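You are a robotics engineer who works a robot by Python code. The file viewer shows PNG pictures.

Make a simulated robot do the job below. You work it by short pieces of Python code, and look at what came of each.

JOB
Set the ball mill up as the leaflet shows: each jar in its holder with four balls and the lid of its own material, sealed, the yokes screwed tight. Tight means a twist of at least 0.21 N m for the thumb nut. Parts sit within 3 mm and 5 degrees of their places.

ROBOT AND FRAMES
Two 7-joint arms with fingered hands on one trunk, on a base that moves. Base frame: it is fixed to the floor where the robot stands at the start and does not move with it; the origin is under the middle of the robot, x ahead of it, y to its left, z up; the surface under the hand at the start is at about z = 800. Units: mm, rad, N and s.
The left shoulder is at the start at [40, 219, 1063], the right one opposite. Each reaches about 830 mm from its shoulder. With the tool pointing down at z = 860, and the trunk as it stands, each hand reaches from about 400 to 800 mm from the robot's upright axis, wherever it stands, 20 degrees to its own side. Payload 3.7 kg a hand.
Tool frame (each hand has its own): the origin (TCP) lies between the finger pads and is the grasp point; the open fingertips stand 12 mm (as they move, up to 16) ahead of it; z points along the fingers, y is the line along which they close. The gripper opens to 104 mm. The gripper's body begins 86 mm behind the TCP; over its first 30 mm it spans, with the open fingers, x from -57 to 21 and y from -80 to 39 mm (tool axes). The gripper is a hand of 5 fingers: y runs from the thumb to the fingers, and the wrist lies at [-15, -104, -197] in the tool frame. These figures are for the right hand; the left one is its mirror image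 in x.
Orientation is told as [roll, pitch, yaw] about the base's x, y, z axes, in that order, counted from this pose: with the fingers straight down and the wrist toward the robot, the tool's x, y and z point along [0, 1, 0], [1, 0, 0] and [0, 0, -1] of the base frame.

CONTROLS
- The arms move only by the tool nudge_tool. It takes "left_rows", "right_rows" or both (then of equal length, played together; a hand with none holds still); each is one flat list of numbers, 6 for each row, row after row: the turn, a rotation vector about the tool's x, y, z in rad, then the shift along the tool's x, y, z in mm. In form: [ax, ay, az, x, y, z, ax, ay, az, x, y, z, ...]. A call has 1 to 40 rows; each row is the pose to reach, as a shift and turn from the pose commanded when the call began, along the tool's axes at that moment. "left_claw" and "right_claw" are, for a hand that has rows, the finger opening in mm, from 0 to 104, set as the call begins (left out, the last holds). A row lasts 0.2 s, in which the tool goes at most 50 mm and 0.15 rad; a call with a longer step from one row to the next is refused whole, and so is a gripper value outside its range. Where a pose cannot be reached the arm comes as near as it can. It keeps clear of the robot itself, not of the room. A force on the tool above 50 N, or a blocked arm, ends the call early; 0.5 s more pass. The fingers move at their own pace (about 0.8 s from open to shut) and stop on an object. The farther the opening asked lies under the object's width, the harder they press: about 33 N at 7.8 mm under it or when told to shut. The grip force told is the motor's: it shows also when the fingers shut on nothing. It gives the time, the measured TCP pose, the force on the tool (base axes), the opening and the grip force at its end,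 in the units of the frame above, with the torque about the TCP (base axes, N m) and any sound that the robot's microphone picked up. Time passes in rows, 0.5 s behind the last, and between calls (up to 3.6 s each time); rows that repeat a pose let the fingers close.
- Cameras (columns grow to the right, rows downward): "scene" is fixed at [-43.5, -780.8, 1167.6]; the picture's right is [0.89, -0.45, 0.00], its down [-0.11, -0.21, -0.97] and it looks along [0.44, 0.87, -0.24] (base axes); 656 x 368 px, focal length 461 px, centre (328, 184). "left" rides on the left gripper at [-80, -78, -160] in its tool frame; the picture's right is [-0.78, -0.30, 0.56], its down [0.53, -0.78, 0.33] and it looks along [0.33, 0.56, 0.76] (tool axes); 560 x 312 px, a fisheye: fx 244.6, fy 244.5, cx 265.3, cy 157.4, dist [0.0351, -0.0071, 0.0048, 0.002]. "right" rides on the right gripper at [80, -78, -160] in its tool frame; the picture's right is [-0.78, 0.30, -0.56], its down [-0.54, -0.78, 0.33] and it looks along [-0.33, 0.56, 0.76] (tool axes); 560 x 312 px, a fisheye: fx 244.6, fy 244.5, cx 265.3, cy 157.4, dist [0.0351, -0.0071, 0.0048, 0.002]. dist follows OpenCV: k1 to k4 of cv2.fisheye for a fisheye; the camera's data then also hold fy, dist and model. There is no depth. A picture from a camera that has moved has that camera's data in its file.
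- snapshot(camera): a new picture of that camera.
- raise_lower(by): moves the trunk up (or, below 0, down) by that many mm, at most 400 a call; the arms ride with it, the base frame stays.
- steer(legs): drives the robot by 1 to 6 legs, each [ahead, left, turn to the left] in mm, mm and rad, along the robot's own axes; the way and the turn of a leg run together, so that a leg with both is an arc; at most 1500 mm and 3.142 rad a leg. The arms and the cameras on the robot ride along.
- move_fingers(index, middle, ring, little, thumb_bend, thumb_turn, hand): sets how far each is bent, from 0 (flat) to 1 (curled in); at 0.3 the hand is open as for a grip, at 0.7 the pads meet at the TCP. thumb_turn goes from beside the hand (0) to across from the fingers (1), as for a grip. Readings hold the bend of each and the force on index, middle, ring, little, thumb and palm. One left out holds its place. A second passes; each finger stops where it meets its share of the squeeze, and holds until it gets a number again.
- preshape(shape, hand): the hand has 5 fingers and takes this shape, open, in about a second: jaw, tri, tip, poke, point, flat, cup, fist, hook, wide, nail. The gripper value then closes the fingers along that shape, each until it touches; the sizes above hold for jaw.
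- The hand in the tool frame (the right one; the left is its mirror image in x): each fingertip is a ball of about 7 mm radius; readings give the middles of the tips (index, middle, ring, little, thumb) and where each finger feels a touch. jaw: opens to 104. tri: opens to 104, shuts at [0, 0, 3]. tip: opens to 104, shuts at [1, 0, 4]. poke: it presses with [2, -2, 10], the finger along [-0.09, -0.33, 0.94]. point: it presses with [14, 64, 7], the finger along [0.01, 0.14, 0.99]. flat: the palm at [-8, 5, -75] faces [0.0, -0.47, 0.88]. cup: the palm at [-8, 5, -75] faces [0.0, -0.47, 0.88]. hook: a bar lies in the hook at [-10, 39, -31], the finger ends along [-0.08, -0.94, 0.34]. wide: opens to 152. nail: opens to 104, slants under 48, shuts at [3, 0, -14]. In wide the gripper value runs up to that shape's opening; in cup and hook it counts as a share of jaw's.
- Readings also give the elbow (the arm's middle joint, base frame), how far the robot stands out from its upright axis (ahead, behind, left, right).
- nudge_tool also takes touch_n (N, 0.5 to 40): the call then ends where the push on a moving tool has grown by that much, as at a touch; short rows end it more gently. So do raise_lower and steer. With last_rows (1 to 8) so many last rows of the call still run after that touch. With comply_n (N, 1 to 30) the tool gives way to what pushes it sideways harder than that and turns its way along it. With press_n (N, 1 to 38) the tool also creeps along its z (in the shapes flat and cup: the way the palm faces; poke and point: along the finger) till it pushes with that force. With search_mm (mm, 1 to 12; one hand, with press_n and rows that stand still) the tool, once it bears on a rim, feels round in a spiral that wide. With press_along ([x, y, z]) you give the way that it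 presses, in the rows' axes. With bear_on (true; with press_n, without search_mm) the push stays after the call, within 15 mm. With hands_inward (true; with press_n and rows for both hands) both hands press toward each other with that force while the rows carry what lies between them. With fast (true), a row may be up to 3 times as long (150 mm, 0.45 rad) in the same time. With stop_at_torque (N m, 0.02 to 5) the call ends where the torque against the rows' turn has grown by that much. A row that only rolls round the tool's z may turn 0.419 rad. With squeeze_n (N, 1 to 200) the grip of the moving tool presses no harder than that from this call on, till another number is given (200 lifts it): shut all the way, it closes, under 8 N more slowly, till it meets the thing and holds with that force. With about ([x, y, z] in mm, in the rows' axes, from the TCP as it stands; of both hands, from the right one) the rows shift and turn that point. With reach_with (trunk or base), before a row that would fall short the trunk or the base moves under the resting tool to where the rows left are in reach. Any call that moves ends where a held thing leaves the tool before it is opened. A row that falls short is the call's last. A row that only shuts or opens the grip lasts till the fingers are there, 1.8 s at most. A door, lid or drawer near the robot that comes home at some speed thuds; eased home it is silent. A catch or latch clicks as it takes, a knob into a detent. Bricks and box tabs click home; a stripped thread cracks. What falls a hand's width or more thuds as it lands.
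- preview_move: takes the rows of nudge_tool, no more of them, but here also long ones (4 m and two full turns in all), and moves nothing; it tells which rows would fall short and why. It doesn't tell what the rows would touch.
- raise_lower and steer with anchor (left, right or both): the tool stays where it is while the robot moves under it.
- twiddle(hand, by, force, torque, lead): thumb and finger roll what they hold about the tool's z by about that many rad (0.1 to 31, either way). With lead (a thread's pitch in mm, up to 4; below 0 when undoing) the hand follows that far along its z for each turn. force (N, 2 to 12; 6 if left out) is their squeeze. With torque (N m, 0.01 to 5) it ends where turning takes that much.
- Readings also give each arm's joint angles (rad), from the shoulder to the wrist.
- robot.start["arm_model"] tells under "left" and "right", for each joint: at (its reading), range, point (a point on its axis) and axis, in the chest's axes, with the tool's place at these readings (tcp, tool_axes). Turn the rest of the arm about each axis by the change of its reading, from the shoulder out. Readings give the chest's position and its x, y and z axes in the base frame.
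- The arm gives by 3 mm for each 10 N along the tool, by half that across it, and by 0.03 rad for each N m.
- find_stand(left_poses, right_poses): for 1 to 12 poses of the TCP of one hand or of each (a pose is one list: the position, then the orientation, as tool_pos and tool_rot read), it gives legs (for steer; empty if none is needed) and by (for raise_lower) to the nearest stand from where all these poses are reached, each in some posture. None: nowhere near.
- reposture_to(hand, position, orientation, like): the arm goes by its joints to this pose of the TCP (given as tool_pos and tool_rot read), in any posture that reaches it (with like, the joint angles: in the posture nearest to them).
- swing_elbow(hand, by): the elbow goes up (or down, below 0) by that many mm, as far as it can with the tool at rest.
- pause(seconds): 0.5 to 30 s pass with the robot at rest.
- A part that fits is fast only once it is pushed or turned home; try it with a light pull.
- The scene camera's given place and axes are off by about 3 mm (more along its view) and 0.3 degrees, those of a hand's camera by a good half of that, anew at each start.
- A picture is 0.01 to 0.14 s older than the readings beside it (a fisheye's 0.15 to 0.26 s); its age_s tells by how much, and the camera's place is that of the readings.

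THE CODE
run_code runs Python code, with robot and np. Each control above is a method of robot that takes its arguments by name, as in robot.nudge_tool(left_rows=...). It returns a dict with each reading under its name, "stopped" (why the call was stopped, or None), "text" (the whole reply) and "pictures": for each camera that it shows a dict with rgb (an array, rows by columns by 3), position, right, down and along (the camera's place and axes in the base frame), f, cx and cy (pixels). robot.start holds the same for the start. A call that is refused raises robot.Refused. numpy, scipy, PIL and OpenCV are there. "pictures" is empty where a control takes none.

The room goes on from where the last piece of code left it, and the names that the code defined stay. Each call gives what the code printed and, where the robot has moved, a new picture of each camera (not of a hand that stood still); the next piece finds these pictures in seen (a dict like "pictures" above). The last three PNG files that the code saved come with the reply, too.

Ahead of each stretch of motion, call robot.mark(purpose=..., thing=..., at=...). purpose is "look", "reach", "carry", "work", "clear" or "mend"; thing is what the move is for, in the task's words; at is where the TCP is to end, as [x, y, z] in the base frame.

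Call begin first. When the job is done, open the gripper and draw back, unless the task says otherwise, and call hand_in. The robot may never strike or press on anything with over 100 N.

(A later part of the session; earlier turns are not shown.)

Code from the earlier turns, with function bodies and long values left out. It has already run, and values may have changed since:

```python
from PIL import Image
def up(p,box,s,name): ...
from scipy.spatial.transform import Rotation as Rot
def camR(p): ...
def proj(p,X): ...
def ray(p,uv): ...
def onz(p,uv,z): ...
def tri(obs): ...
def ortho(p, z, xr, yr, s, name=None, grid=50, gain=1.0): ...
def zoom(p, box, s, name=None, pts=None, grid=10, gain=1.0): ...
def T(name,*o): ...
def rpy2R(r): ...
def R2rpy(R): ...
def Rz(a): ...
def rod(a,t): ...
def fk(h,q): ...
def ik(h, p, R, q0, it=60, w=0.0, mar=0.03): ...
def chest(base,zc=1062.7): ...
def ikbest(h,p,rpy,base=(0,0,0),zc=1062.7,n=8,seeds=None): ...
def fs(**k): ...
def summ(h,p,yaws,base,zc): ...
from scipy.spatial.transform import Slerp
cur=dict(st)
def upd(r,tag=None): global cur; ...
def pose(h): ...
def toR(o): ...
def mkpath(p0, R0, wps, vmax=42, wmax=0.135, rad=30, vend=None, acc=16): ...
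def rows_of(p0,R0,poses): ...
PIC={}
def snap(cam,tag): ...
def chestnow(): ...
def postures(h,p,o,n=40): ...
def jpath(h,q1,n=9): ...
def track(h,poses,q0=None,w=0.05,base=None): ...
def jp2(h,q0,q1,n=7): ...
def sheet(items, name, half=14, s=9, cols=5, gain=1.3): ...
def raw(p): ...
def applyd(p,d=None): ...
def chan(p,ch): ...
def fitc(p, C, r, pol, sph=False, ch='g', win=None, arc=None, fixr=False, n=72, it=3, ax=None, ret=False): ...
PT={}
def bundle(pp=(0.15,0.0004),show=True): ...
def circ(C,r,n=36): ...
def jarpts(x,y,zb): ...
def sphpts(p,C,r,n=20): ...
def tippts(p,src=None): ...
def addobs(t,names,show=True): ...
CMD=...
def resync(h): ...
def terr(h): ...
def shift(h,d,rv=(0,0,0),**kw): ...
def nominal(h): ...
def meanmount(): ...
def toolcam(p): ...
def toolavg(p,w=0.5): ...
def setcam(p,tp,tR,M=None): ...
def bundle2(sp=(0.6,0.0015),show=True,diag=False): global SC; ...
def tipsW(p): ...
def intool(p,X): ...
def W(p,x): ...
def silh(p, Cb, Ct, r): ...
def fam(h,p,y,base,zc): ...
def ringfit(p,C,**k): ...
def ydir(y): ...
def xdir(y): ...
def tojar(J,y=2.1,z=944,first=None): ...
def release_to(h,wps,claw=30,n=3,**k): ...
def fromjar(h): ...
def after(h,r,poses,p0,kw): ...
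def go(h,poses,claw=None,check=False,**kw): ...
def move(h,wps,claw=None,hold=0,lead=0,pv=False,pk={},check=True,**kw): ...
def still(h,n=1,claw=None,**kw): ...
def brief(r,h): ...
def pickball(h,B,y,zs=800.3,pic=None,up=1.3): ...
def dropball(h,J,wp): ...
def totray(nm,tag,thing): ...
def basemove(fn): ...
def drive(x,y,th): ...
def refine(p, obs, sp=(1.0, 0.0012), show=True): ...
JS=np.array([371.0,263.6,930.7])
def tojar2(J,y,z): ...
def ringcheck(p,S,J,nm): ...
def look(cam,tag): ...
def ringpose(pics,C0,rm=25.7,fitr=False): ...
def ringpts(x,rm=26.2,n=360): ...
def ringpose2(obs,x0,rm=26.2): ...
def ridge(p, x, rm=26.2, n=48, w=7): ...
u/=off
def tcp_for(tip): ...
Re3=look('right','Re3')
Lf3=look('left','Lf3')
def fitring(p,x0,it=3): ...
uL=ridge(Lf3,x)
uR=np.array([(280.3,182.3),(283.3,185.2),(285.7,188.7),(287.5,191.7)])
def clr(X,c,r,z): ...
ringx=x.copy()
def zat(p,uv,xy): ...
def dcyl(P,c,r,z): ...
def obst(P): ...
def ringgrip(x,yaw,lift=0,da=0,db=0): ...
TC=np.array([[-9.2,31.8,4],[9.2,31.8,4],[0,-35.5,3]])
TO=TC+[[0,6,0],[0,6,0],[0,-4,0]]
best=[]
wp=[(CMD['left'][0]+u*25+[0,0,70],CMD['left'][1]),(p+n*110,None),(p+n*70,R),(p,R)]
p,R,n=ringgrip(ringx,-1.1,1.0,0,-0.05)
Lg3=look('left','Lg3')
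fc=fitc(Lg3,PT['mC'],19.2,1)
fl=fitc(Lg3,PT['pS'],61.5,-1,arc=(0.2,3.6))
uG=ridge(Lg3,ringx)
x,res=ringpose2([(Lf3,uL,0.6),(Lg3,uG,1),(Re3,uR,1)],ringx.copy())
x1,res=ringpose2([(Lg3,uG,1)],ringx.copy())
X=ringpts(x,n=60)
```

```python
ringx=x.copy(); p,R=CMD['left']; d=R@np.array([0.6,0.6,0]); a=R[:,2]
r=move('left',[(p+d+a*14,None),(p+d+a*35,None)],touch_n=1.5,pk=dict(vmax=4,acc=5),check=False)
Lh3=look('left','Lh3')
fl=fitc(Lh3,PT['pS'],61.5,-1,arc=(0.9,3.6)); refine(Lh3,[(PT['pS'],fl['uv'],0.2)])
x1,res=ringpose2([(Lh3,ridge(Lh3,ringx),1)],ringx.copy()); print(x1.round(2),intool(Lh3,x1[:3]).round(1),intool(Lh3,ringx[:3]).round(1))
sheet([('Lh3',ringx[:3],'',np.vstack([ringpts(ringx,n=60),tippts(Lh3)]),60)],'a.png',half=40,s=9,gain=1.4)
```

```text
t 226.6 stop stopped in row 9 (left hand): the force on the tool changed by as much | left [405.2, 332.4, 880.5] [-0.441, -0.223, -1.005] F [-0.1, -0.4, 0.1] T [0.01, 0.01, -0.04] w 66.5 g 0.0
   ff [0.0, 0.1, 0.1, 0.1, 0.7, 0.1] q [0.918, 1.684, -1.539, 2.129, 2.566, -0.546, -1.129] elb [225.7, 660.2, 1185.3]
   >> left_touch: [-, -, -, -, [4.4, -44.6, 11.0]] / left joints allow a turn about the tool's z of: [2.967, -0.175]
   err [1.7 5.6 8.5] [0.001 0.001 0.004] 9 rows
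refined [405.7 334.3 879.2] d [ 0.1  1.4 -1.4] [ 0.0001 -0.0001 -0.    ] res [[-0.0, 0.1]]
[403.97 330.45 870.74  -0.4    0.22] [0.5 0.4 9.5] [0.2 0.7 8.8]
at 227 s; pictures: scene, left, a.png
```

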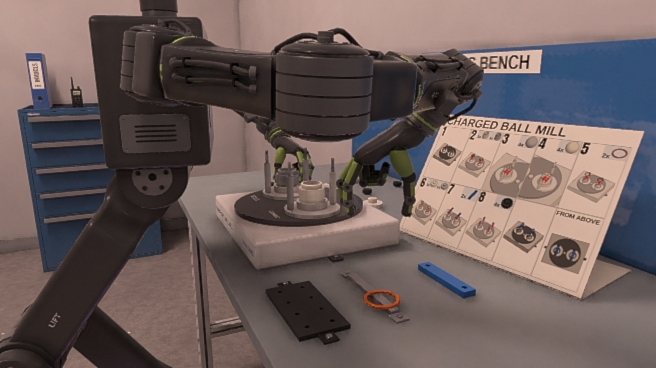

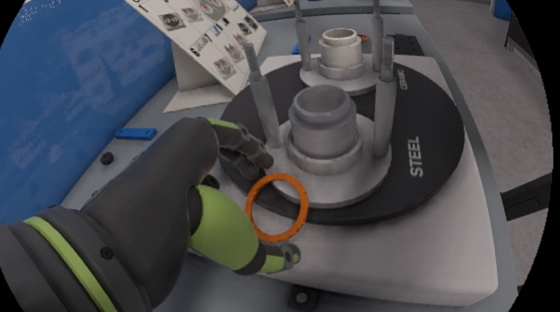

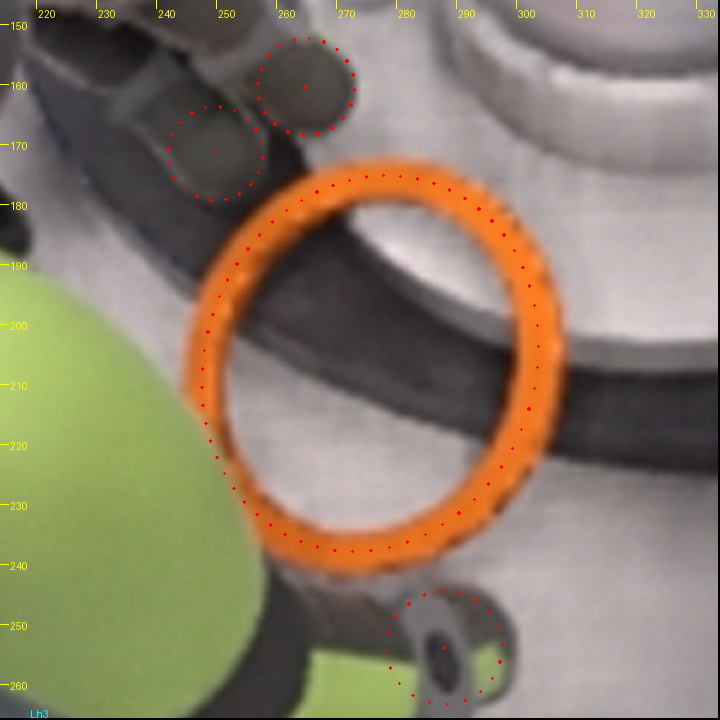

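```python
p,R=CMD['left']; R2=R@Rot.from_rotvec([0,0,-0.14]).as_matrix(); q=p+R@np.array([0.3,2.0,-0.5]); a=R[:,2]
r=go('left',[(q,R2)]*2,claw=60)
r=go('left',[(q+a*k,R2) for k in (1.5,3,4.5,6,7.5,9)],touch_n=1.5)
Lh3=look('left','Lh3')
fl=fitc(Lh3,PT['pS'],61.5,-1,arc=(0.9,3.6)); refine(Lh3,[(PT['pS'],fl['uv'],0.2)])
x1,res=ringpose2([(Lh3,ridge(Lh3,ringx),1)],ringx.copy()); print(x1.round(2),intool(Lh3,x1[:3]).round(1),intool(Lh3,ringx[:3]).round(1))
n=Rot.from_rotvec([x1[3],x1[4],0]).apply([0,0,1]); print('tips above ring plane',((tipsW(Lh3)[[0,1,4]]-x1[:3])@n).round(1),Lh3['tips'][[0,1,4]])
sheet([('Lh3',ringx[:3],'',np.vstack([ringpts(ringx,n=60),tippts(Lh3)]),60)],'a.png',half=40,s=9,gain=1.4)
```

```text
t 227.3 stop  | left [406.8, 330.3, 880.2] [-0.467, -0.163, -0.879] F [0.9, -0.4, 0.3] T [-0.02, 0.01, -0.04] w 59.5 g 0.0
   ff [0.0, 0.3, 0.1, 0.0, 0.0, 0.0] q [0.878, 1.709, -1.506, 2.189, 2.454, -0.442, -0.913] elb [221.0, 664.7, 1192.1]
   >> left joints allow a turn about the tool's z of: [3.142, -0.175]
   err [-0.7  0.8 -1.5] [-0.001  0.001  0.001] 2 rows
t 228.4 stop stopped in row 3 (left hand): the force on the tool changed by as much | left [407.3, 330.3, 880.1] [-0.467, -0.163, -0.879] F [0.5, 0.5, 0.4] T [-0.02, -0.01, -0.01] w 59.7 g 0.1
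   ff [0.1, 0.4, 0.0, 0.1, 0.1, 0.0] q [0.878, 1.709, -1.506, 2.187, 2.456, -0.442, -0.915] elb [221.0, 664.7, 1192.1]
   >> left_touch: [-, [13.2, 36.3, 12.1], -, -, -] / left joints allow a turn about the tool's z of: [3.142, -0.175]
   err [2.1 4.3 6.3] [-0.001  0.001  0.001] 6 rows
refined [407.3 331.7 879.7] d [-0.3  1.  -1. ] [ 0.0001 -0.     -0.0001] res [[0.0, 0.0]]
[405.38 328.26 869.6   -0.42   0.22] [ 1.3 -0.2 10.7] [ 0.5 -2.4  8.5]
tips above ring plane [6.4 5.3 8.3] [[ -8.4  37.2   3.7]
 [  8.6  37.2   4.3]
 [ -0.3 -37.9   3.4]]
at 228 s; pictures: scene, left, a.png
```

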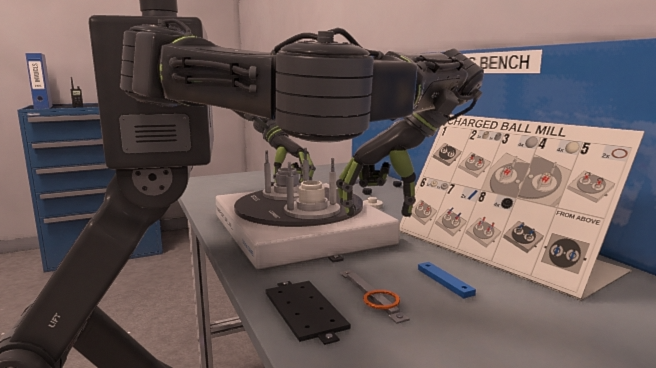

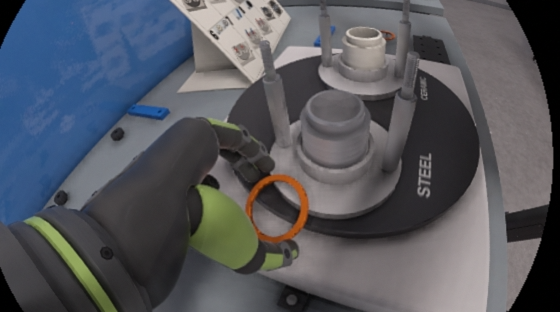

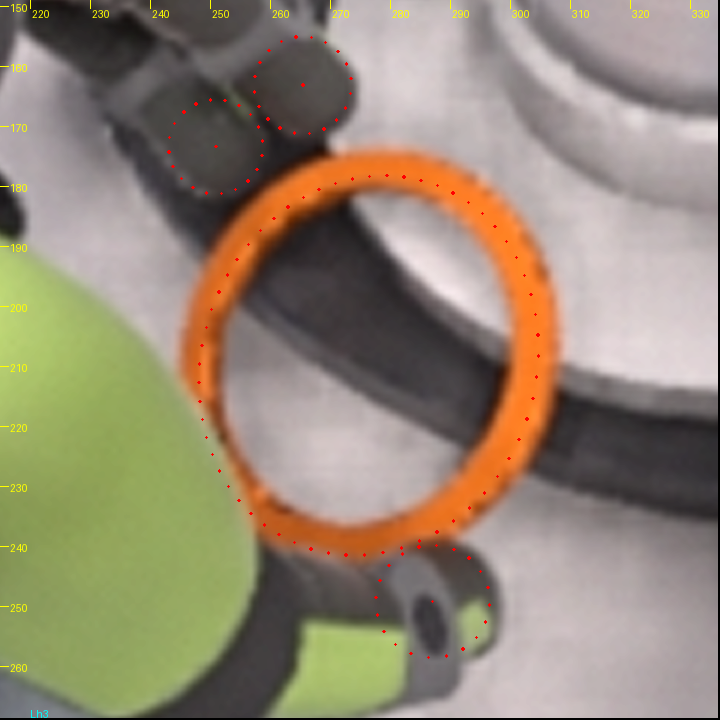

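```python
p,R=CMD['left']; pv_=np.array([0,36,12.])
def piv(th): 
    R2=R@Rot.from_rotvec([th,0,0]).as_matrix(); return (p+R@pv_-R2@pv_,R2)
r=go('left',[piv(t) for t in(-0.015,-0.03,-0.04,-0.05)],touch_n=2.0)
r=still('left',4,claw=40,squeeze_n=3.5); print(r['left_fingertips'])
Lh3=look('left','Lh3')
fl=fitc(Lh3,PT['pS'],61.5,-1,arc=(0.9,3.6)); refine(Lh3,[(PT['pS'],fl['uv'],0.2)])
x1,res=ringpose2([(Lh3,ridge(Lh3,ringx),1)],ringx.copy()); print(x1.round(2),intool(Lh3,x1[:3]).round(1))
sheet([('Lh3',ringx[:3],'',np.vstack([ringpts(x1,n=60),tippts(Lh3)]),60)],'a.png',half=40,s=9,gain=1.4)
```

```text
t 229.7 stop  | left [406.4, 331.2, 879.5] [-0.467, -0.206, -0.856] F [-0.1, 0.8, 0.6] T [0.01, -0.04, -0.03] w 60.3 g 0.1
   ff [0.0, 0.0, 0.1, 0.0, 0.3, 0.0] q [0.911, 1.719, -1.581, 2.187, 2.599, -0.403, -1.084] elb [217.2, 665.0, 1191.7]
   >> left joints allow a turn about the tool's z of: [3.142, -0.175]
   err [0.  2.4 0.5] [ 0.003 -0.001  0.002] 4 rows
t 231.1 stop  | left [406.8, 331.7, 879.8] [-0.466, -0.208, -0.859] F [0.6, -0.9, 1.8] T [-0.07, -0.05, -0.01] w 52.7 g 2.7
   ff [1.3, 3.6, 0.0, 0.0, 2.9, 0.0] q [0.915, 1.719, -1.583, 2.185, 2.606, -0.407, -1.093] elb [217.1, 660.4, 1189.6]
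   >> left_mean force: [0.44, -0.34, 2.2] / left_touch: [[-7.4, 29.1, 6.7], [9.4, 31.5, 9.4], -, -, [-1.3, -28.2, 4.0]] / left joints allow a turn about the tool's z of: [3.142, -0.175]
   err [0.4 2.9 0.8] [ 0.002 -0.003 -0.001] 4 rows
[[-7.9, 34.8, 3.9], [8.0, 33.8, 3.5], [25.3, -6.7, -60.5], [35.8, -7.5, -66.6], [0.3, -33.9, 3.7]]
refined [406.8 332.  878.6] d [-0.2  0.7 -0.7] [ 0.0001 -0.     -0.0001] res [[0.0, 0.0]]
[406.72 328.03 870.47  -0.41   0.23] [1.5 1.2 8.9]
at 231 s; pictures: scene, left, a.png
```

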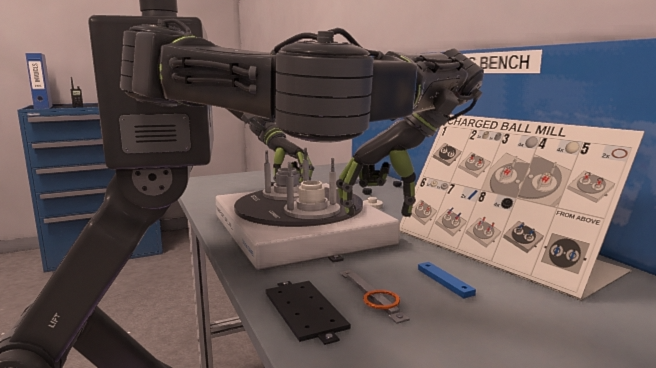

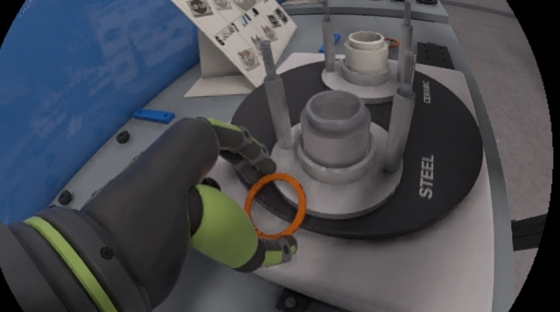

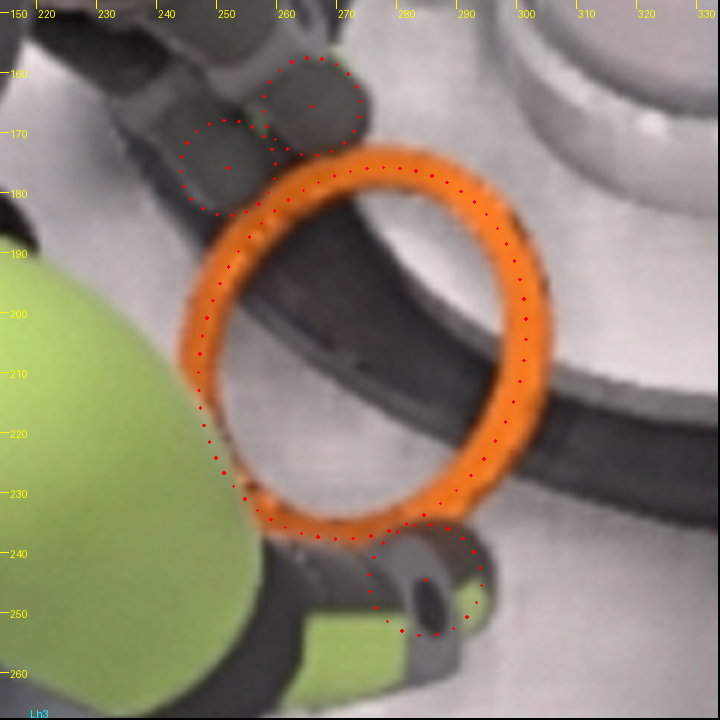

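```python
p,R=CMD['left']; a=-R[:,2]
r=go('left',[(p+a*k,R) for k in (1,2,4,8,15,22,26)],claw=40,squeeze_n=3.5); print(r['left_fingertips'])
Li3=look('left','Li3')
xg=np.r_[W(Li3,(1,0.5,6.5)),ringx[3:]]
x1,res=ringpose2([(Li3,ridge(Li3,xg),1)],xg,rm=25.9); n=Rot.from_rotvec([x1[3],x1[4],0]).apply([0,0,1]); print(x1.round(2),intool(Li3,x1[:3]).round(1),(Li3['eR'].T@n).round(3))
sheet([('Li3',x1[:3],'',np.vstack([ringpts(x1,n=60),tippts(Li3)]),60)],'a.png',half=40,s=9,gain=1.4)
```

```text
t 233.0 stop  | left [411.7, 341.2, 899.7] [-0.467, -0.206, -0.856] F [-1.0, 0.1, -0.4] T [-0.07, -0.01, 0.0] w 52.4 g 3.8
   ff [0.8, 1.9, 0.0, 0.1, 2.8, 0.1] q [0.927, 1.772, -1.525, 2.189, 2.588, -0.478, -1.03] elb [202.0, 664.1, 1202.1]
   >> left_touch: [[-6.3, 29.3, 6.8], [7.3, 28.8, 5.7], -, -, [-1.4, -28.2, 4.6]] / left joints allow a turn about the tool's z of: [2.967, -0.175]
   err [-0.5  1.1 -2. ] [ 0.003 -0.001  0.002] 7 rows
[[-7.9, 34.8, 3.9], [8.0, 33.8, 3.5], [25.3, -5.8, -61.3], [35.8, -7.5, -66.6], [0.3, -33.9, 3.7]]
[410.67 339.16 894.19  -0.39   0.22] [ 0.3 -0.3  6.1] [-0.043  0.042 -0.998]
at 233 s; pictures: scene, left, a.png
```

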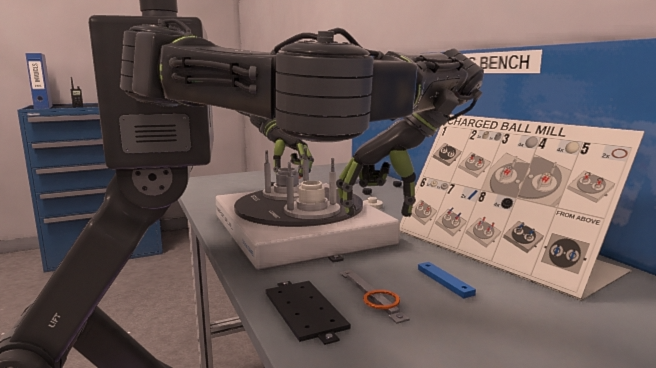

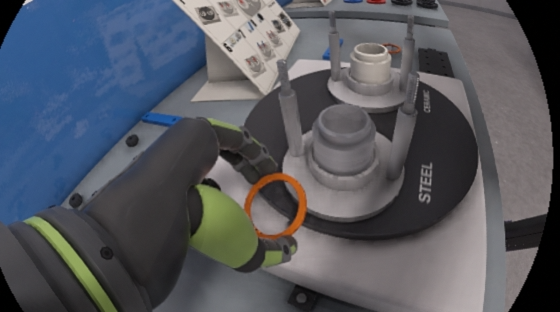

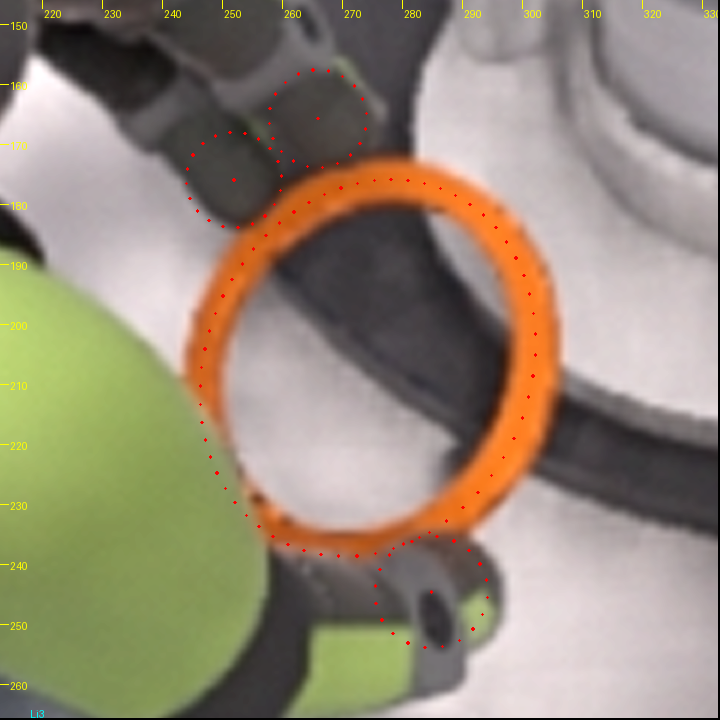

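```python
robot.mark(purpose='carry',thing='seal ring',at=[371,263.5,937])
def levelR(yaw,nt):
    R=toR(yaw); nw=R@nt; ax=np.cross(nw,[0,0,1]); return Rot.from_rotvec(ax).as_matrix()@R
nt=Li3['eR'].T@n; ct=intool(Li3,x1[:3]); Rr_=levelR(-2.15,nt*[0.7,0.7,1]); t=JS+[0,0,10]-Rr_@ct; print(t,R2rpy(Rr_))
p,R=CMD['left']
r=move('left',[(p+[0,8,50],None),((385,310,1003),Rr_),((t[0],t[1],1000),Rr_),(t,Rr_)],hold=1,pk=dict(vmax=36,acc=12,vend=8))
def ringlook(h,tag,J,nm,ct,nt):
    p=look(h,tag); S=look('scene','S'+tag); f=fitc(p,PT[nm],61.5,-1); refine(p,[(PT[nm],f['uv'],0.15)])
    nw=p['eR']@nt; xg=np.r_[W(p,ct),-nw[1],nw[0]]
    x1,res=ringpose2([(p,ridge(p,xg),1)],xg,rm=25.9); print('ring',x1.round(2),'in tool',intool(p,x1[:3]).round(1),'jar-ring',(J-x1[:3]).round(1))
    sheet([(k,x1[:3],'',np.vstack([ringpts(x1,25.9,48),circ(J,19.2),circ(J-[0,0,8],28)]),hf) for k,hf in ((tag,50),('S'+tag,20))],'a.png',half=38,s=9); return p,x1
Lj3,x1=ringlook('left','Lj3',JS,'pS',ct,nt)
```

```text
[370.82017132 263.59602591 946.84932594] [-0.03016388 -0.0296128  -2.14955331]
t 236.9 stop stopped in row 17 (left hand): the held thing left the tool; the comma | left [372.3, 262.2, 946.3] [-0.035, -0.032, -2.147] F [0.6, 0.8, 0.0] T [0.01, -0.02, 0.0] w 39.7 g 3.2
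   ff [0.1, 0.0, 0.0, 0.0, 0.3, 0.0] q [1.084, 1.269, -1.171, 2.278, 1.995, -1.236, -0.998] elb [333.3, 615.6, 1131.8]
   >> left joints allow a turn about the tool's z of: [2.967, -0.698]
   err [ 1.5 -1.4 -0.5] [0.001 0.005 0.002] 17 rows
   (resynced)
refined [372.1 264.5 945.6] d [-0.3  1.4 -0.6] [ 0.0001  0.     -0.    ] res [[0.0, 0.0]]
ring [368.09 261.63 937.34   0.26  -0.24] in tool [-1.5  4.3  8.5] jar-ring [ 2.9  2.  -6.6]
at 237 s; pictures: scene, left, a.png
```

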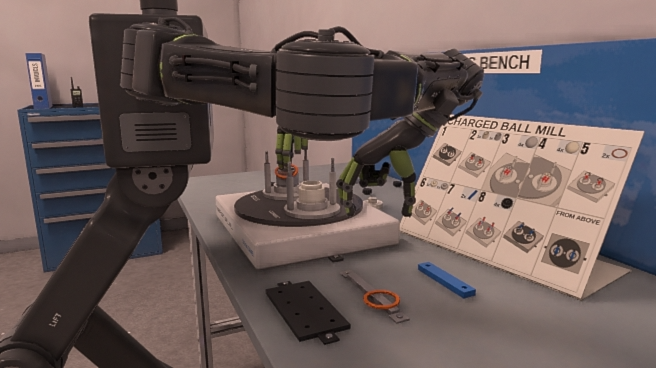

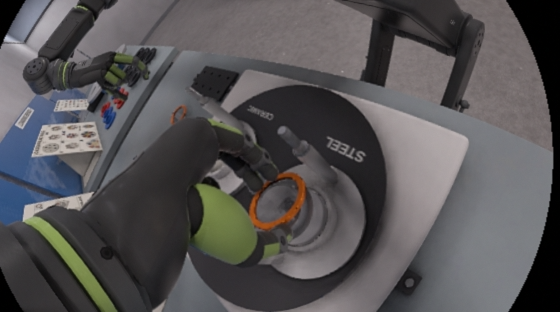

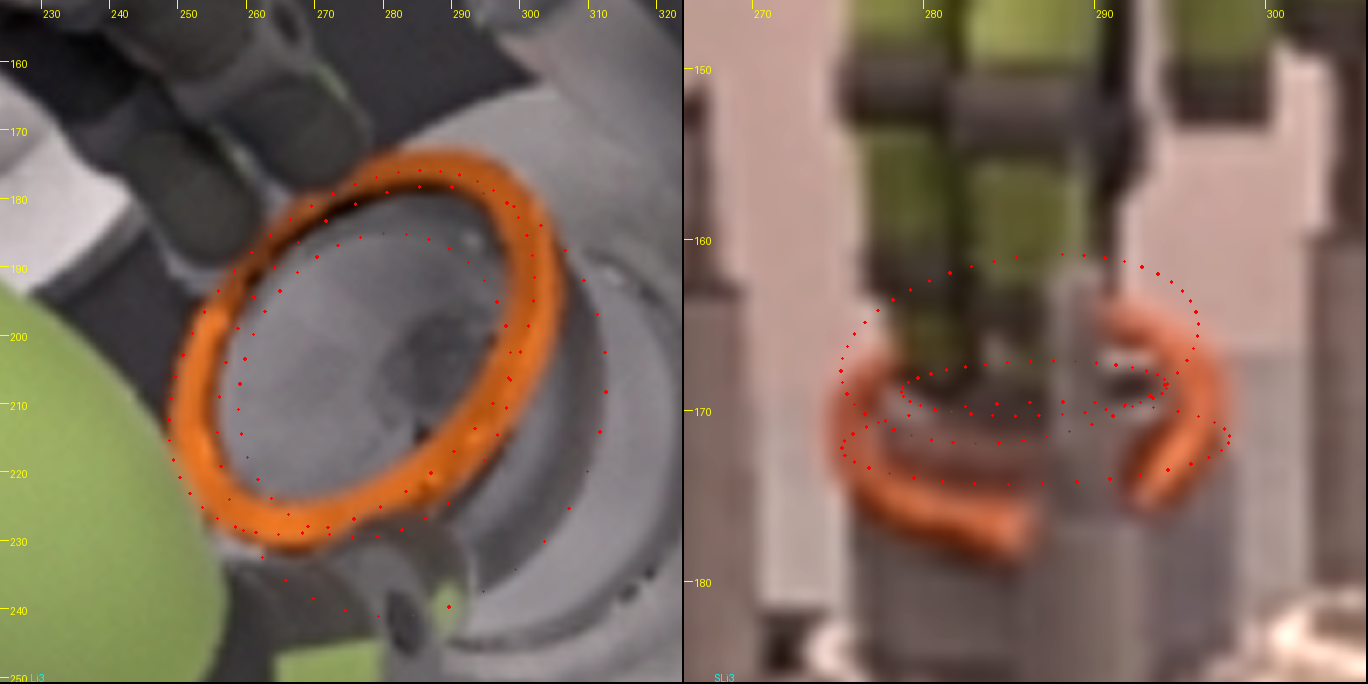

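```python
def ringlook2(h,tag,J,nm,pts,spts,x0):
    p=look(h,tag); S=look('scene','S'+tag); f=fitc(p,PT[nm],61.5,-1); refine(p,[(PT[nm],f['uv'],0.15)])
    x,res=ringpose2([(p,np.array(pts),1),(S,np.array(spts),0.5)],np.array(x0,float),rm=25.9)
    x,res=ringpose2([(p,ridge(p,x),1),(S,np.array(spts),0.5)],x,rm=25.9); print('ring',x.round(2),np.abs(res).mean(),'in tool',intool(p,x[:3]).round(1),'jar',intool(p,J).round(1))
    X=ringpts(x,25.9,48); print([(intool(p,q).round(0).tolist()) for q in X[::4]]); print([(round(np.hypot(*(q-J)[:2])),round(q[2])) for q in X[::4]])
    sheet([(k,x[:3],'',np.vstack([X,circ(J,22.4),circ(J-[0,0,8],28)]),hf) for k,hf in ((tag,45),('S'+tag,18))],'a.png',half=38,s=9); return p,x
pts=[(287,175.5),(297,179),(302.5,192),(299,207),(289,220),(278,226),(266,228.5),(256,224),(252,212),(254.5,199),(262,188),(275,178.5)]
spts=[(275.6,171),(277,174.5),(281,176.6),(285,177.5),(293,174.5),(295.5,171.7),(296.5,168.5),(294.7,165.7),(292,164.5),(277,167.8)]
Lk3,x1=ringlook2('left','Lk3',JS,'pS',pts,spts,[367,256,929,0.5,-0.35]); print(Lk3['tips'])
```

```text
refined [372.  264.4 945.7] d [-0.3  1.3 -0.6] [ 0.0001  0.     -0.    ] res [[0.0, 0.0]]
ring [366.88 255.75 928.35   0.3   -0.22] 0.2822953555452144 in tool [ 1.   9.5 17.6] jar [ 0.1  0.7 15. ]
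[[22.0, -3.0, 11.0], [12.0, -12.0, 8.0], [-1.0, -14.0, 8.0], [-14.0, -11.0, 10.0], [-22.0, -1.0, 14.0], [-25.0, 11.0, 20.0], [-20.0, 22.0, 24.0], [-10.0, 31.0, 27.0], [3.0, 33.0, 28.0], [15.0, 30.0, 25.0], [24.0, 20.0, 21.0], [27.0, 8.0, 16.0]]
[(23, 934), (18, 937), (15, 938), (18, 936), (22, 932), (27, 927), (30, 923), (32, 920), (33, 919), (33, 921), (31, 925), (28, 929)]
[[ -8.9  26.7   3.6]
 [  8.6  27.2   2.4]
 [ 25.3  -6.8 -57.3]
 [ 36.8  -7.8 -63.7]
 [ -0.5 -24.5   2.4]]
at 237 s; pictures: a.png
```

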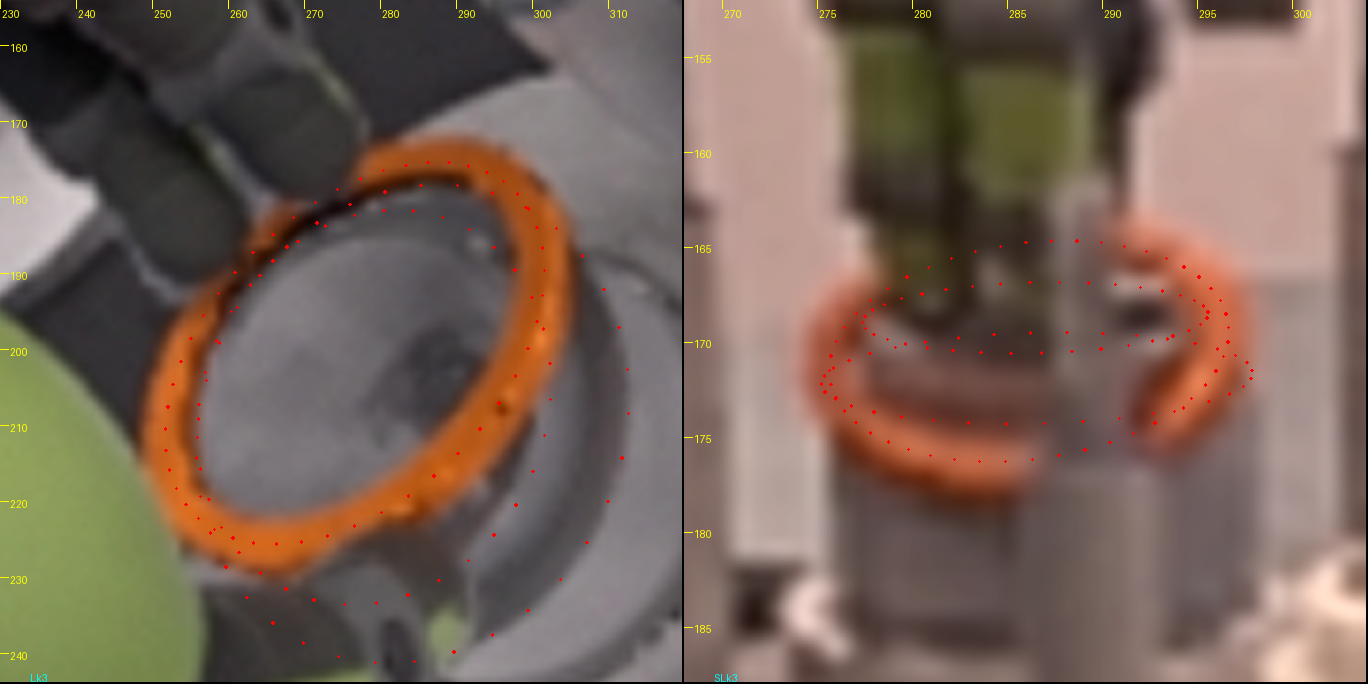

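```python
robot.mark(purpose='mend',thing='seal ring on the steel jar',at=[376,272,932])
yw=-2.1; R=toR(yw); off=CMD['left'][0]-Lk3['ep']
def at(y,z,x=0.5): return (np.r_[JS[:2],0]+ydir(yw)*y+xdir(yw)*x+[0,0,z]+off,R)
r=go('left',[at(0,946),at(1,944),at(1,935),at(1,926),at(1,921),at(0,920)],claw=78)
Ll3=look('left','Ll3'); f=fitc(Ll3,PT['pS'],61.5,-1); refine(Ll3,[(PT['pS'],f['uv'],0.15)])
x2,res=ringpose2([(Ll3,ridge(Ll3,x1),1)],x1.copy(),rm=25.9); print(x2.round(2),intool(Ll3,x2[:3]).round(1),'jar',intool(Ll3,JS).round(1),Ll3['tips'][[0,1,4]])
S=look('scene','Sx')
sheet([(k,x1[:3],'',np.vstack([ringpts(x1,25.9,48),circ(JS,22.4)]),hf) for k,hf in (('Ll3',50),('Sx',18))],'a.png',half=38,s=9)
```

```text
t 238.7 stop  | left [371.4, 261.7, 920.7] [-0.001, -0.003, -2.105] F [0.2, 0.4, -0.5] T [-0.01, -0.01, 0.0] w 75.9 g 0.0
   ff [0.0, 0.0, 0.1, 0.1, 0.0, 0.1] q [1.026, 1.279, -1.204, 2.307, 1.876, -1.148, -0.97] elb [322.8, 615.3, 1123.8]
   >> left joints allow a turn about the tool's z of: [3.142, -0.524]
   err [-0.3  0.5  0.1] [-0.002  0.002 -0.005] 6 rows
refined [370.8 261.8 920.5] d [-1.1 -0.2 -0. ] [-0.      0.0001  0.    ] res [[0.0, -0.0]]
[365.33 256.76 930.09   0.44  -0.34] [-2.2  7.1 -9.6] jar [ -0.8  -1.6 -10.2] [[ -9.2  46.1   3.8]
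 [  8.6  46.2   4.3]
 [  0.  -47.1   3.5]]
at 239 s; pictures: scene, left, a.png
```

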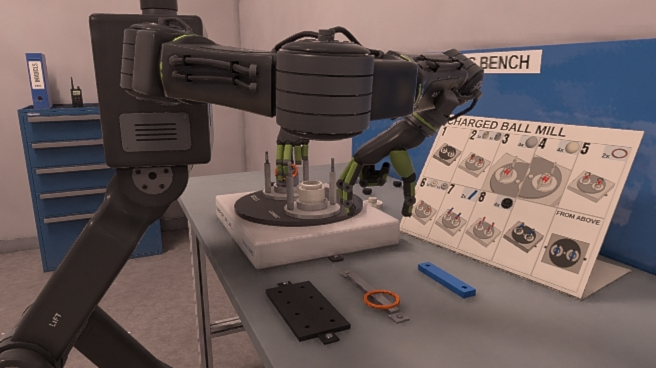

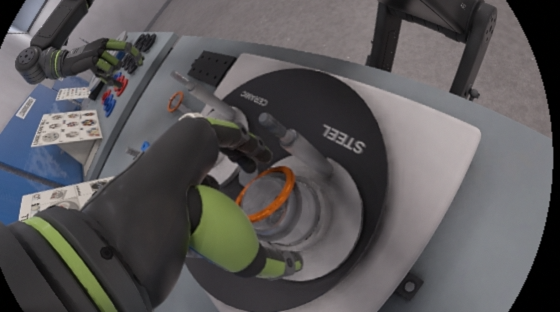

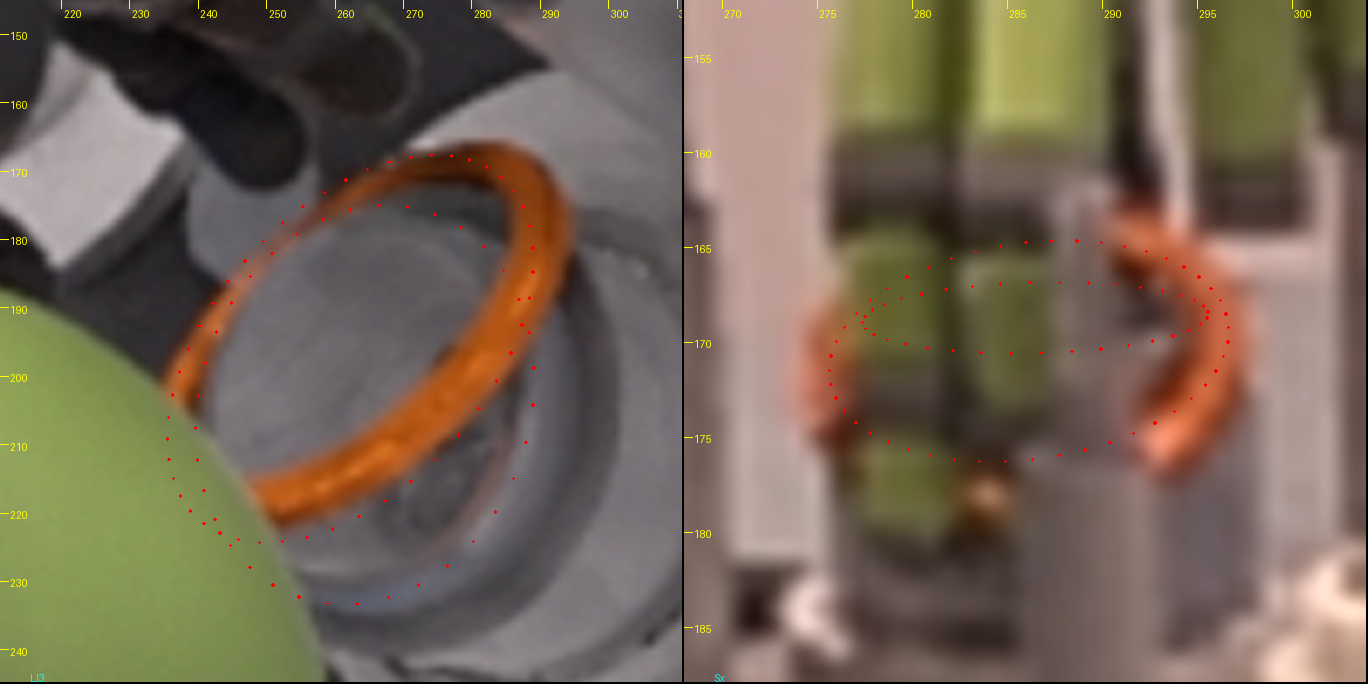

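```python
spts=[(275,172),(284,178.2),(293.3,175),(295.5,172),(296.6,168),(294.7,165.3),(291.8,163.8),(275.6,169.3)]
ur=ridge(Ll3,x2,rm=25.9)
x3,res=ringpose2([(Ll3,ur,1),(S,np.array(spts),0.7)],x2.copy(),rm=25.9); print(len(ur),x3.round(2),np.abs(res).mean(),intool(Ll3,x3[:3]).round(1))
X=ringpts(x3,25.9,48); print([(round(np.hypot(*(q-JS)[:2])),round(q[2])) for q in X[::4]])
print('rim',clr(X,JS[:2],22.4,930.7).min(),'shoulder',clr(X,JS[:2],28,922.7).min())
n=Rot.from_rotvec([x3[3],x3[4],0]).apply([0,0,1]); yw2=np.arctan2(n[1],n[0]); print(n,yw2,np.arccos(n[2]))
pg,Rg,n=ringgrip(x3,yw2,0); off=CMD['left'][0]-Ll3['ep']; print(pg,R2rpy(Rg),off)
print('tips closed',[(round(np.hypot(*(q-JS)[:2]),1),round(q[2],1)) for q in TC@Rg.T+pg])
tip0=CMD['left'][0]+CMD['left'][1]@np.array([0,38,4.]); tip1=pg+off+Rg@np.array([0,35,4.]); print(tip0-off,tip1-off)
sl=Slerp([0,1],Rot.from_matrix([CMD['left'][1],Rg])); ps=[]
for t in(0.1,0.3,0.52,0.74,0.92,1,1):
    Rt=sl(t).as_matrix(); ps.append((tip0+(tip1-tip0)*t-Rt@np.array([0,38,4.]),Rt))
print(robot.preview_move(left_rows=rows_of(*CMD['left'],ps))['text'])
sheet([(k,x3[:3],'',X,hf) for k,hf in (('Ll3',50),('Sx',18))],'a.png',half=38,s=9)
```

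```text
23 [365.49 255.51 928.29   0.44  -0.34] 0.2654264903297679 [-1.4  8.1 -7.8]
[(21, 937), (15, 941), (12, 942), (17, 939), (23, 933), (28, 926), (31, 920), (31, 916), (32, 915), (32, 917), (31, 923), (27, 930)]
rim -0.4633615062732872 shoulder -1.4775095727829863
[-0.32454294 -0.41838091  0.84830967] -2.230550842595678 0.5580115576296445
[363.79760897 253.33657562 930.81463258] [ 0.          0.55801156 -2.23055084] [ 0.86597234 -0.58273985  0.16480577]
tips closed [(38.4, 910.6), (38.6, 910.6), (19.2, 947.1)]
[351.63487458 228.95705183 916.45702524] [346.89758588 231.5500995  908.88887882]
every row is in reach
left fingertips at the last pose, as now bent (base frame): [[336.0, 233.0, 904.0], [349.0, 223.0, 904.0], [371.0, 223.0, 983.0], [378.0, 214.0, 989.0], [391.0, 289.0, 954.0]]
at 239 s; pictures: scene, a.png
```

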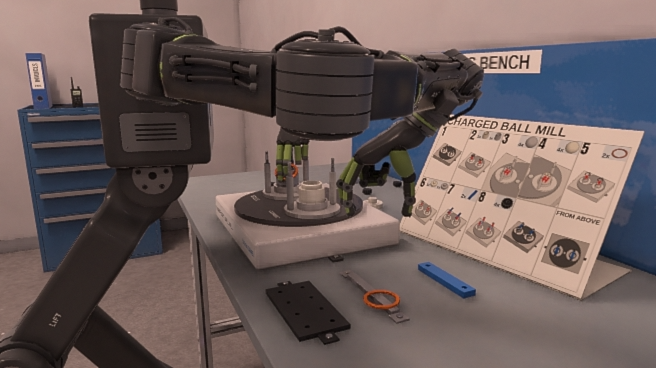

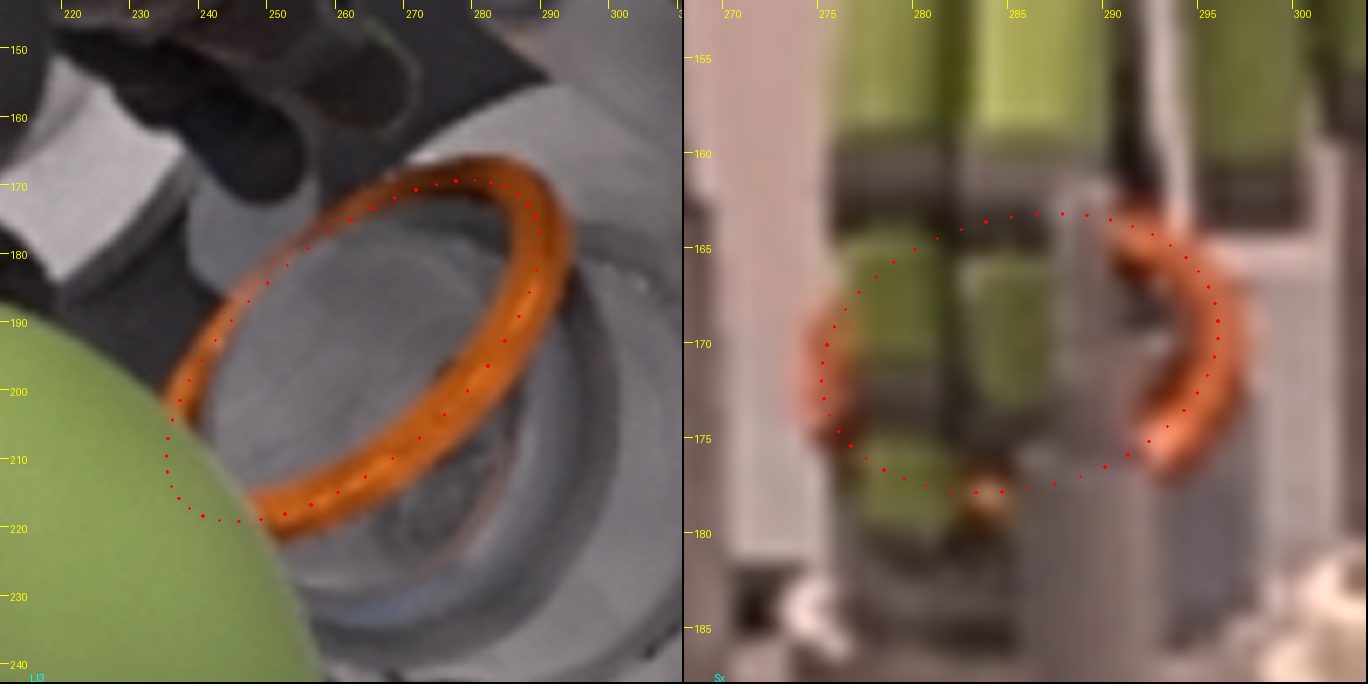

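```python
tip0=CMD['left'][0]+CMD['left'][1]@np.array([0,40,4.]); tip1=pg+off+Rg@np.array([0,40,4.]); ps=[]
for t in(0.1,0.3,0.52,0.74,0.92,1):
    Rt=sl(t).as_matrix(); ps.append((tip0+(tip1-tip0)*t-Rt@np.array([0,40,4.]),Rt))
r=go('left',ps,claw=66)
Lm3=look('left','Lm3'); f=fitc(Lm3,PT['pS'],61.5,-1); refine(Lm3,[(PT['pS'],f['uv'],0.15)]); S=look('scene','Sx')
ur=ridge(Lm3,x3,rm=25.9); x4,res=ringpose2([(Lm3,ur,1)],x3.copy(),rm=25.9); n=Rot.from_rotvec([x4[3],x4[4],0]).apply([0,0,1])
print(len(ur),x4.round(2),intool(Lm3,x4[:3]).round(1),intool(Lm3,x3[:3]).round(1),(Lm3['eR'].T@n).round(3))
sheet([(k,x3[:3],'',np.vstack([X,tippts(PIC[k],Lm3)]),hf) for k,hf in (('Lm3',55),('Sx',22))],'a.png',half=38,s=9)
```

```text
t 240.8 stop  | left [363.9, 253.5, 930.2] [0.005, 0.56, -2.221] F [0.1, 0.0, -0.2] T [-0.03, 0.03, 0.01] w 66.7 g 0.0
   ff [0.0, 0.0, 0.0, 0.1, 0.1, 0.0] q [1.248, 0.857, -1.337, 2.478, 1.457, -1.644, -0.386] elb [420.0, 519.1, 1114.7]
   >> left joints allow a turn about the tool's z of: [3.491, 0.0]
   err [-0.8  0.7 -0.8] [-0.001 -0.005  0.007] 6 rows
refined [363.8 253.9 930.4] d [-0.8 -0.7 -0.2] [-0.0001  0.0001  0.    ] res [[-0.0, -0.0]]
Traceback (most recent call last):
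  File "code95", line 7, in <module>
    ur=ridge(Lm3,x3,rm=25.9); x4,res=ringpose2([(Lm3,ur,1)],x3.copy(),rm=25.9); n=Rot.from_rotvec([x4[3],x4[4],0]).apply([0,0,1])
                                     ~~~~~~~~~^^^^^^^^^^^^^^^^^^^^^^^^^^^^^^^^
  File "code77", line 11, in ringpose2
    s=least_squares(f,x0,x_scale=[1,1,1,.03,.03],diff_step=None); return s.x,s.fun
  File "code77", line 9, in f
    V=X-p['position']; out.append(w*np.sqrt(np.maximum((V**2).sum(1)[None]-(d@V.T)**2,0).min(1)+0.01))
                                                                            ~^~~~
ValueError: matmul: Input operand 1 has a mismatch in its core dimension 0, with gufunc signature (n?,k),(k,m?)->(n?,m?) (size 3 is different from 0)
at 241 s; pictures: scene, left
```

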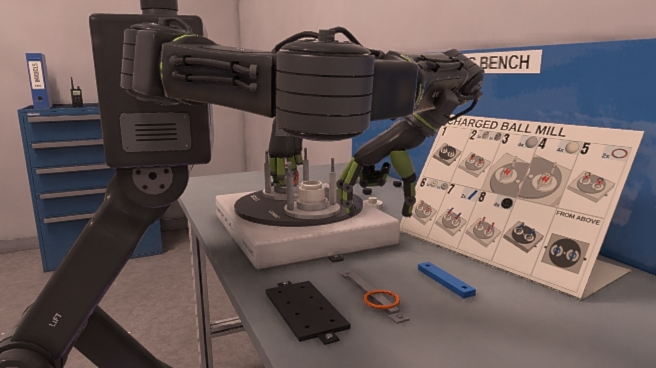

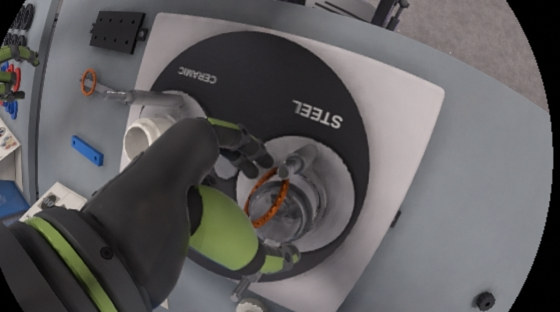

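```python
sheet([(k,x3[:3],'',np.vstack([X,tippts(PIC[k],Lm3)]),hf) for k,hf in (('Lm3',50),('Sx',22))],'a.png',half=40,s=9,gain=1.7)
```

```text
at 241 s; pictures: a.png
```

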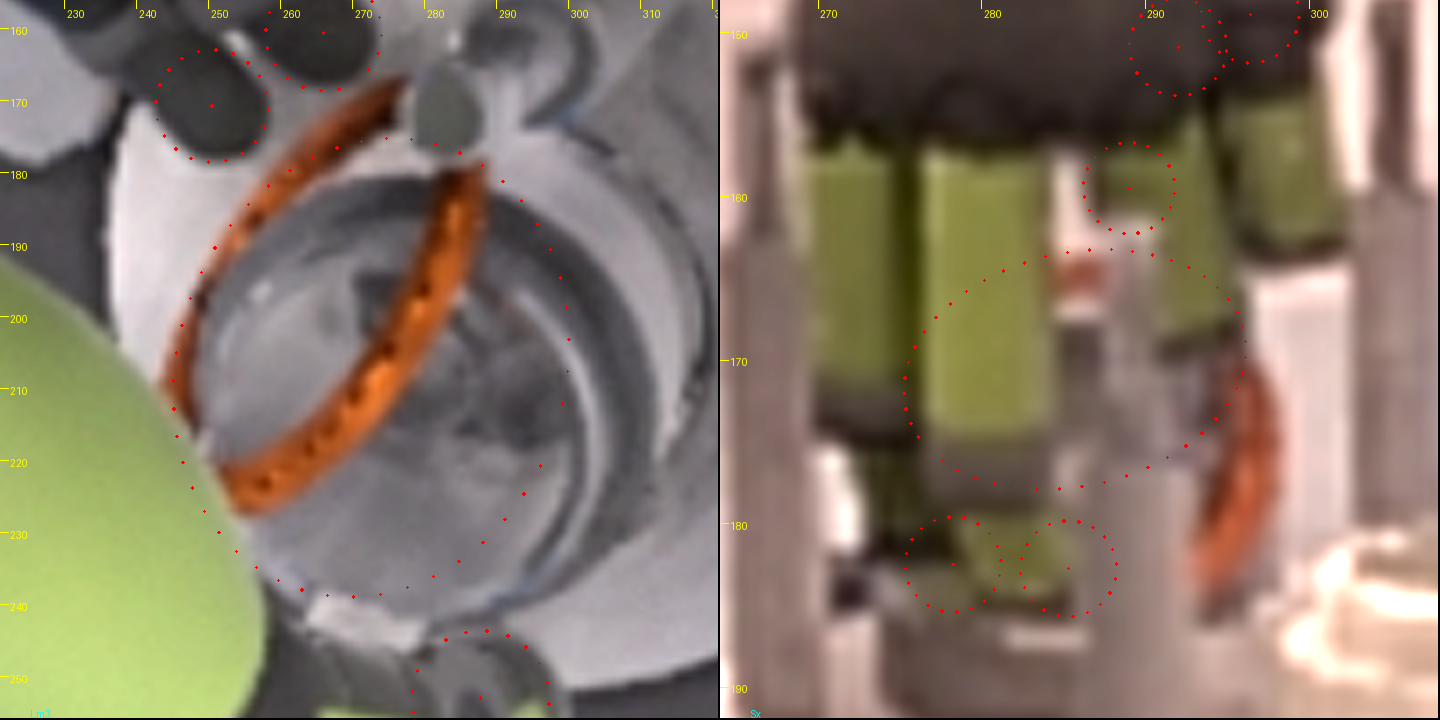

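```python
import inspect
p=look('left','Ln'); S=look('scene','Sn'); Rr=look('right','Rn')
print(cur['text'] if 'text' in cur else cur.keys())
Image.fromarray(p['rgb']).resize((1120,624),Image.BICUBIC).save('a.png')
sheet([('Ln',JS,'',None,55),('Sn',JS,'',None,25)],'b.png',half=40,s=9)
Image.fromarray(Rr['rgb']).resize((1120,624),Image.BICUBIC).save('c.png')
print(tipsW(p).round(1), JS, p['ep'], p['position'])
```

```text
time_s: 0.0
left_tool_pos: [416.1, 260.3, 1200.8]
left_tool_rot: [0.0, 0.002, -0.005]
left_wrist_force: [-0.1, -1.3, 0.2]
left_torque: [-0.03, 0.01, 0.02]
left_width: 103.5
left_gripper_force: 0.2
left_shape: jaw
left_bend: [0.3, 0.3, 0.3, 0.3, 0.3, 0.97]
left_finger forces: [0.1, 0.0, 0.0, 0.0, 0.0, 0.1]
left_fingertips: [[-5.8, 58.4, 2.7], [10.5, 60.3, 3.9], [27.0, 60.5, -0.3], [43.2, 57.2, -19.5], [0.6, -59.1, 2.3]]
left_joint angles: [-0.098, 2.395, 0.716, 1.686, 2.131, -1.323, 0.607]
left_elbow: [78.4, 424.7, 1300.5]
right_tool_pos: [416.7, -88.9, 1127.6]
right_tool_rot: [0.001, 0.0, 0.001]
right_wrist_force: [-0.2, -0.2, 0.5]
right_torque: [0.0, 0.02, 0.0]
right_width: 103.4
right_gripper_force: 0.1
right_shape: jaw
right_bend: [0.3, 0.3, 0.3, 0.3, 0.3, 0.97]
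right_finger forces: [0.0, 0.0, 0.1, 0.0, 0.0, 0.1]
right_fingertips: [[6.0, 57.9, 2.3], [-11.4, 59.1, 4.3], [-28.7, 58.4, -0.3], [-42.6, 56.7, -19.5], [1.1, -58.5, 2.1]]
right_joint angles: [1.922, 0.494, -1.042, 1.871, -1.723, 2.007, -1.868]
right_elbow: [306.7, -356.5, 1172.3]
trunk travel left (down, up): [-300.0, 171.0]
robot x, y, heading: [2.3, 0.5, 0.003]
stands out: [493.0, 399.0, 506.0, 426.0]
chest position: [1.0, 0.1, 1062.7]
chest axes: [[1.0, 0.0, -0.001], [0.0, 1.0, -0.0007], [0.001, 0.0007, 1.0]]
[[338.1 235.4 905.8]
 [351.9 224.5 905.9]
 [369.5 220.2 982.2]
 [377.4 212.  987.6]
 [386.6 283.3 949.5]] [371.  263.6 930.7] [364.51172262 254.56366134 930.64020393] [ 287.02596694  287.9251341  1105.47526281]
at 241 s; pictures: a.png, b.png, c.png
```

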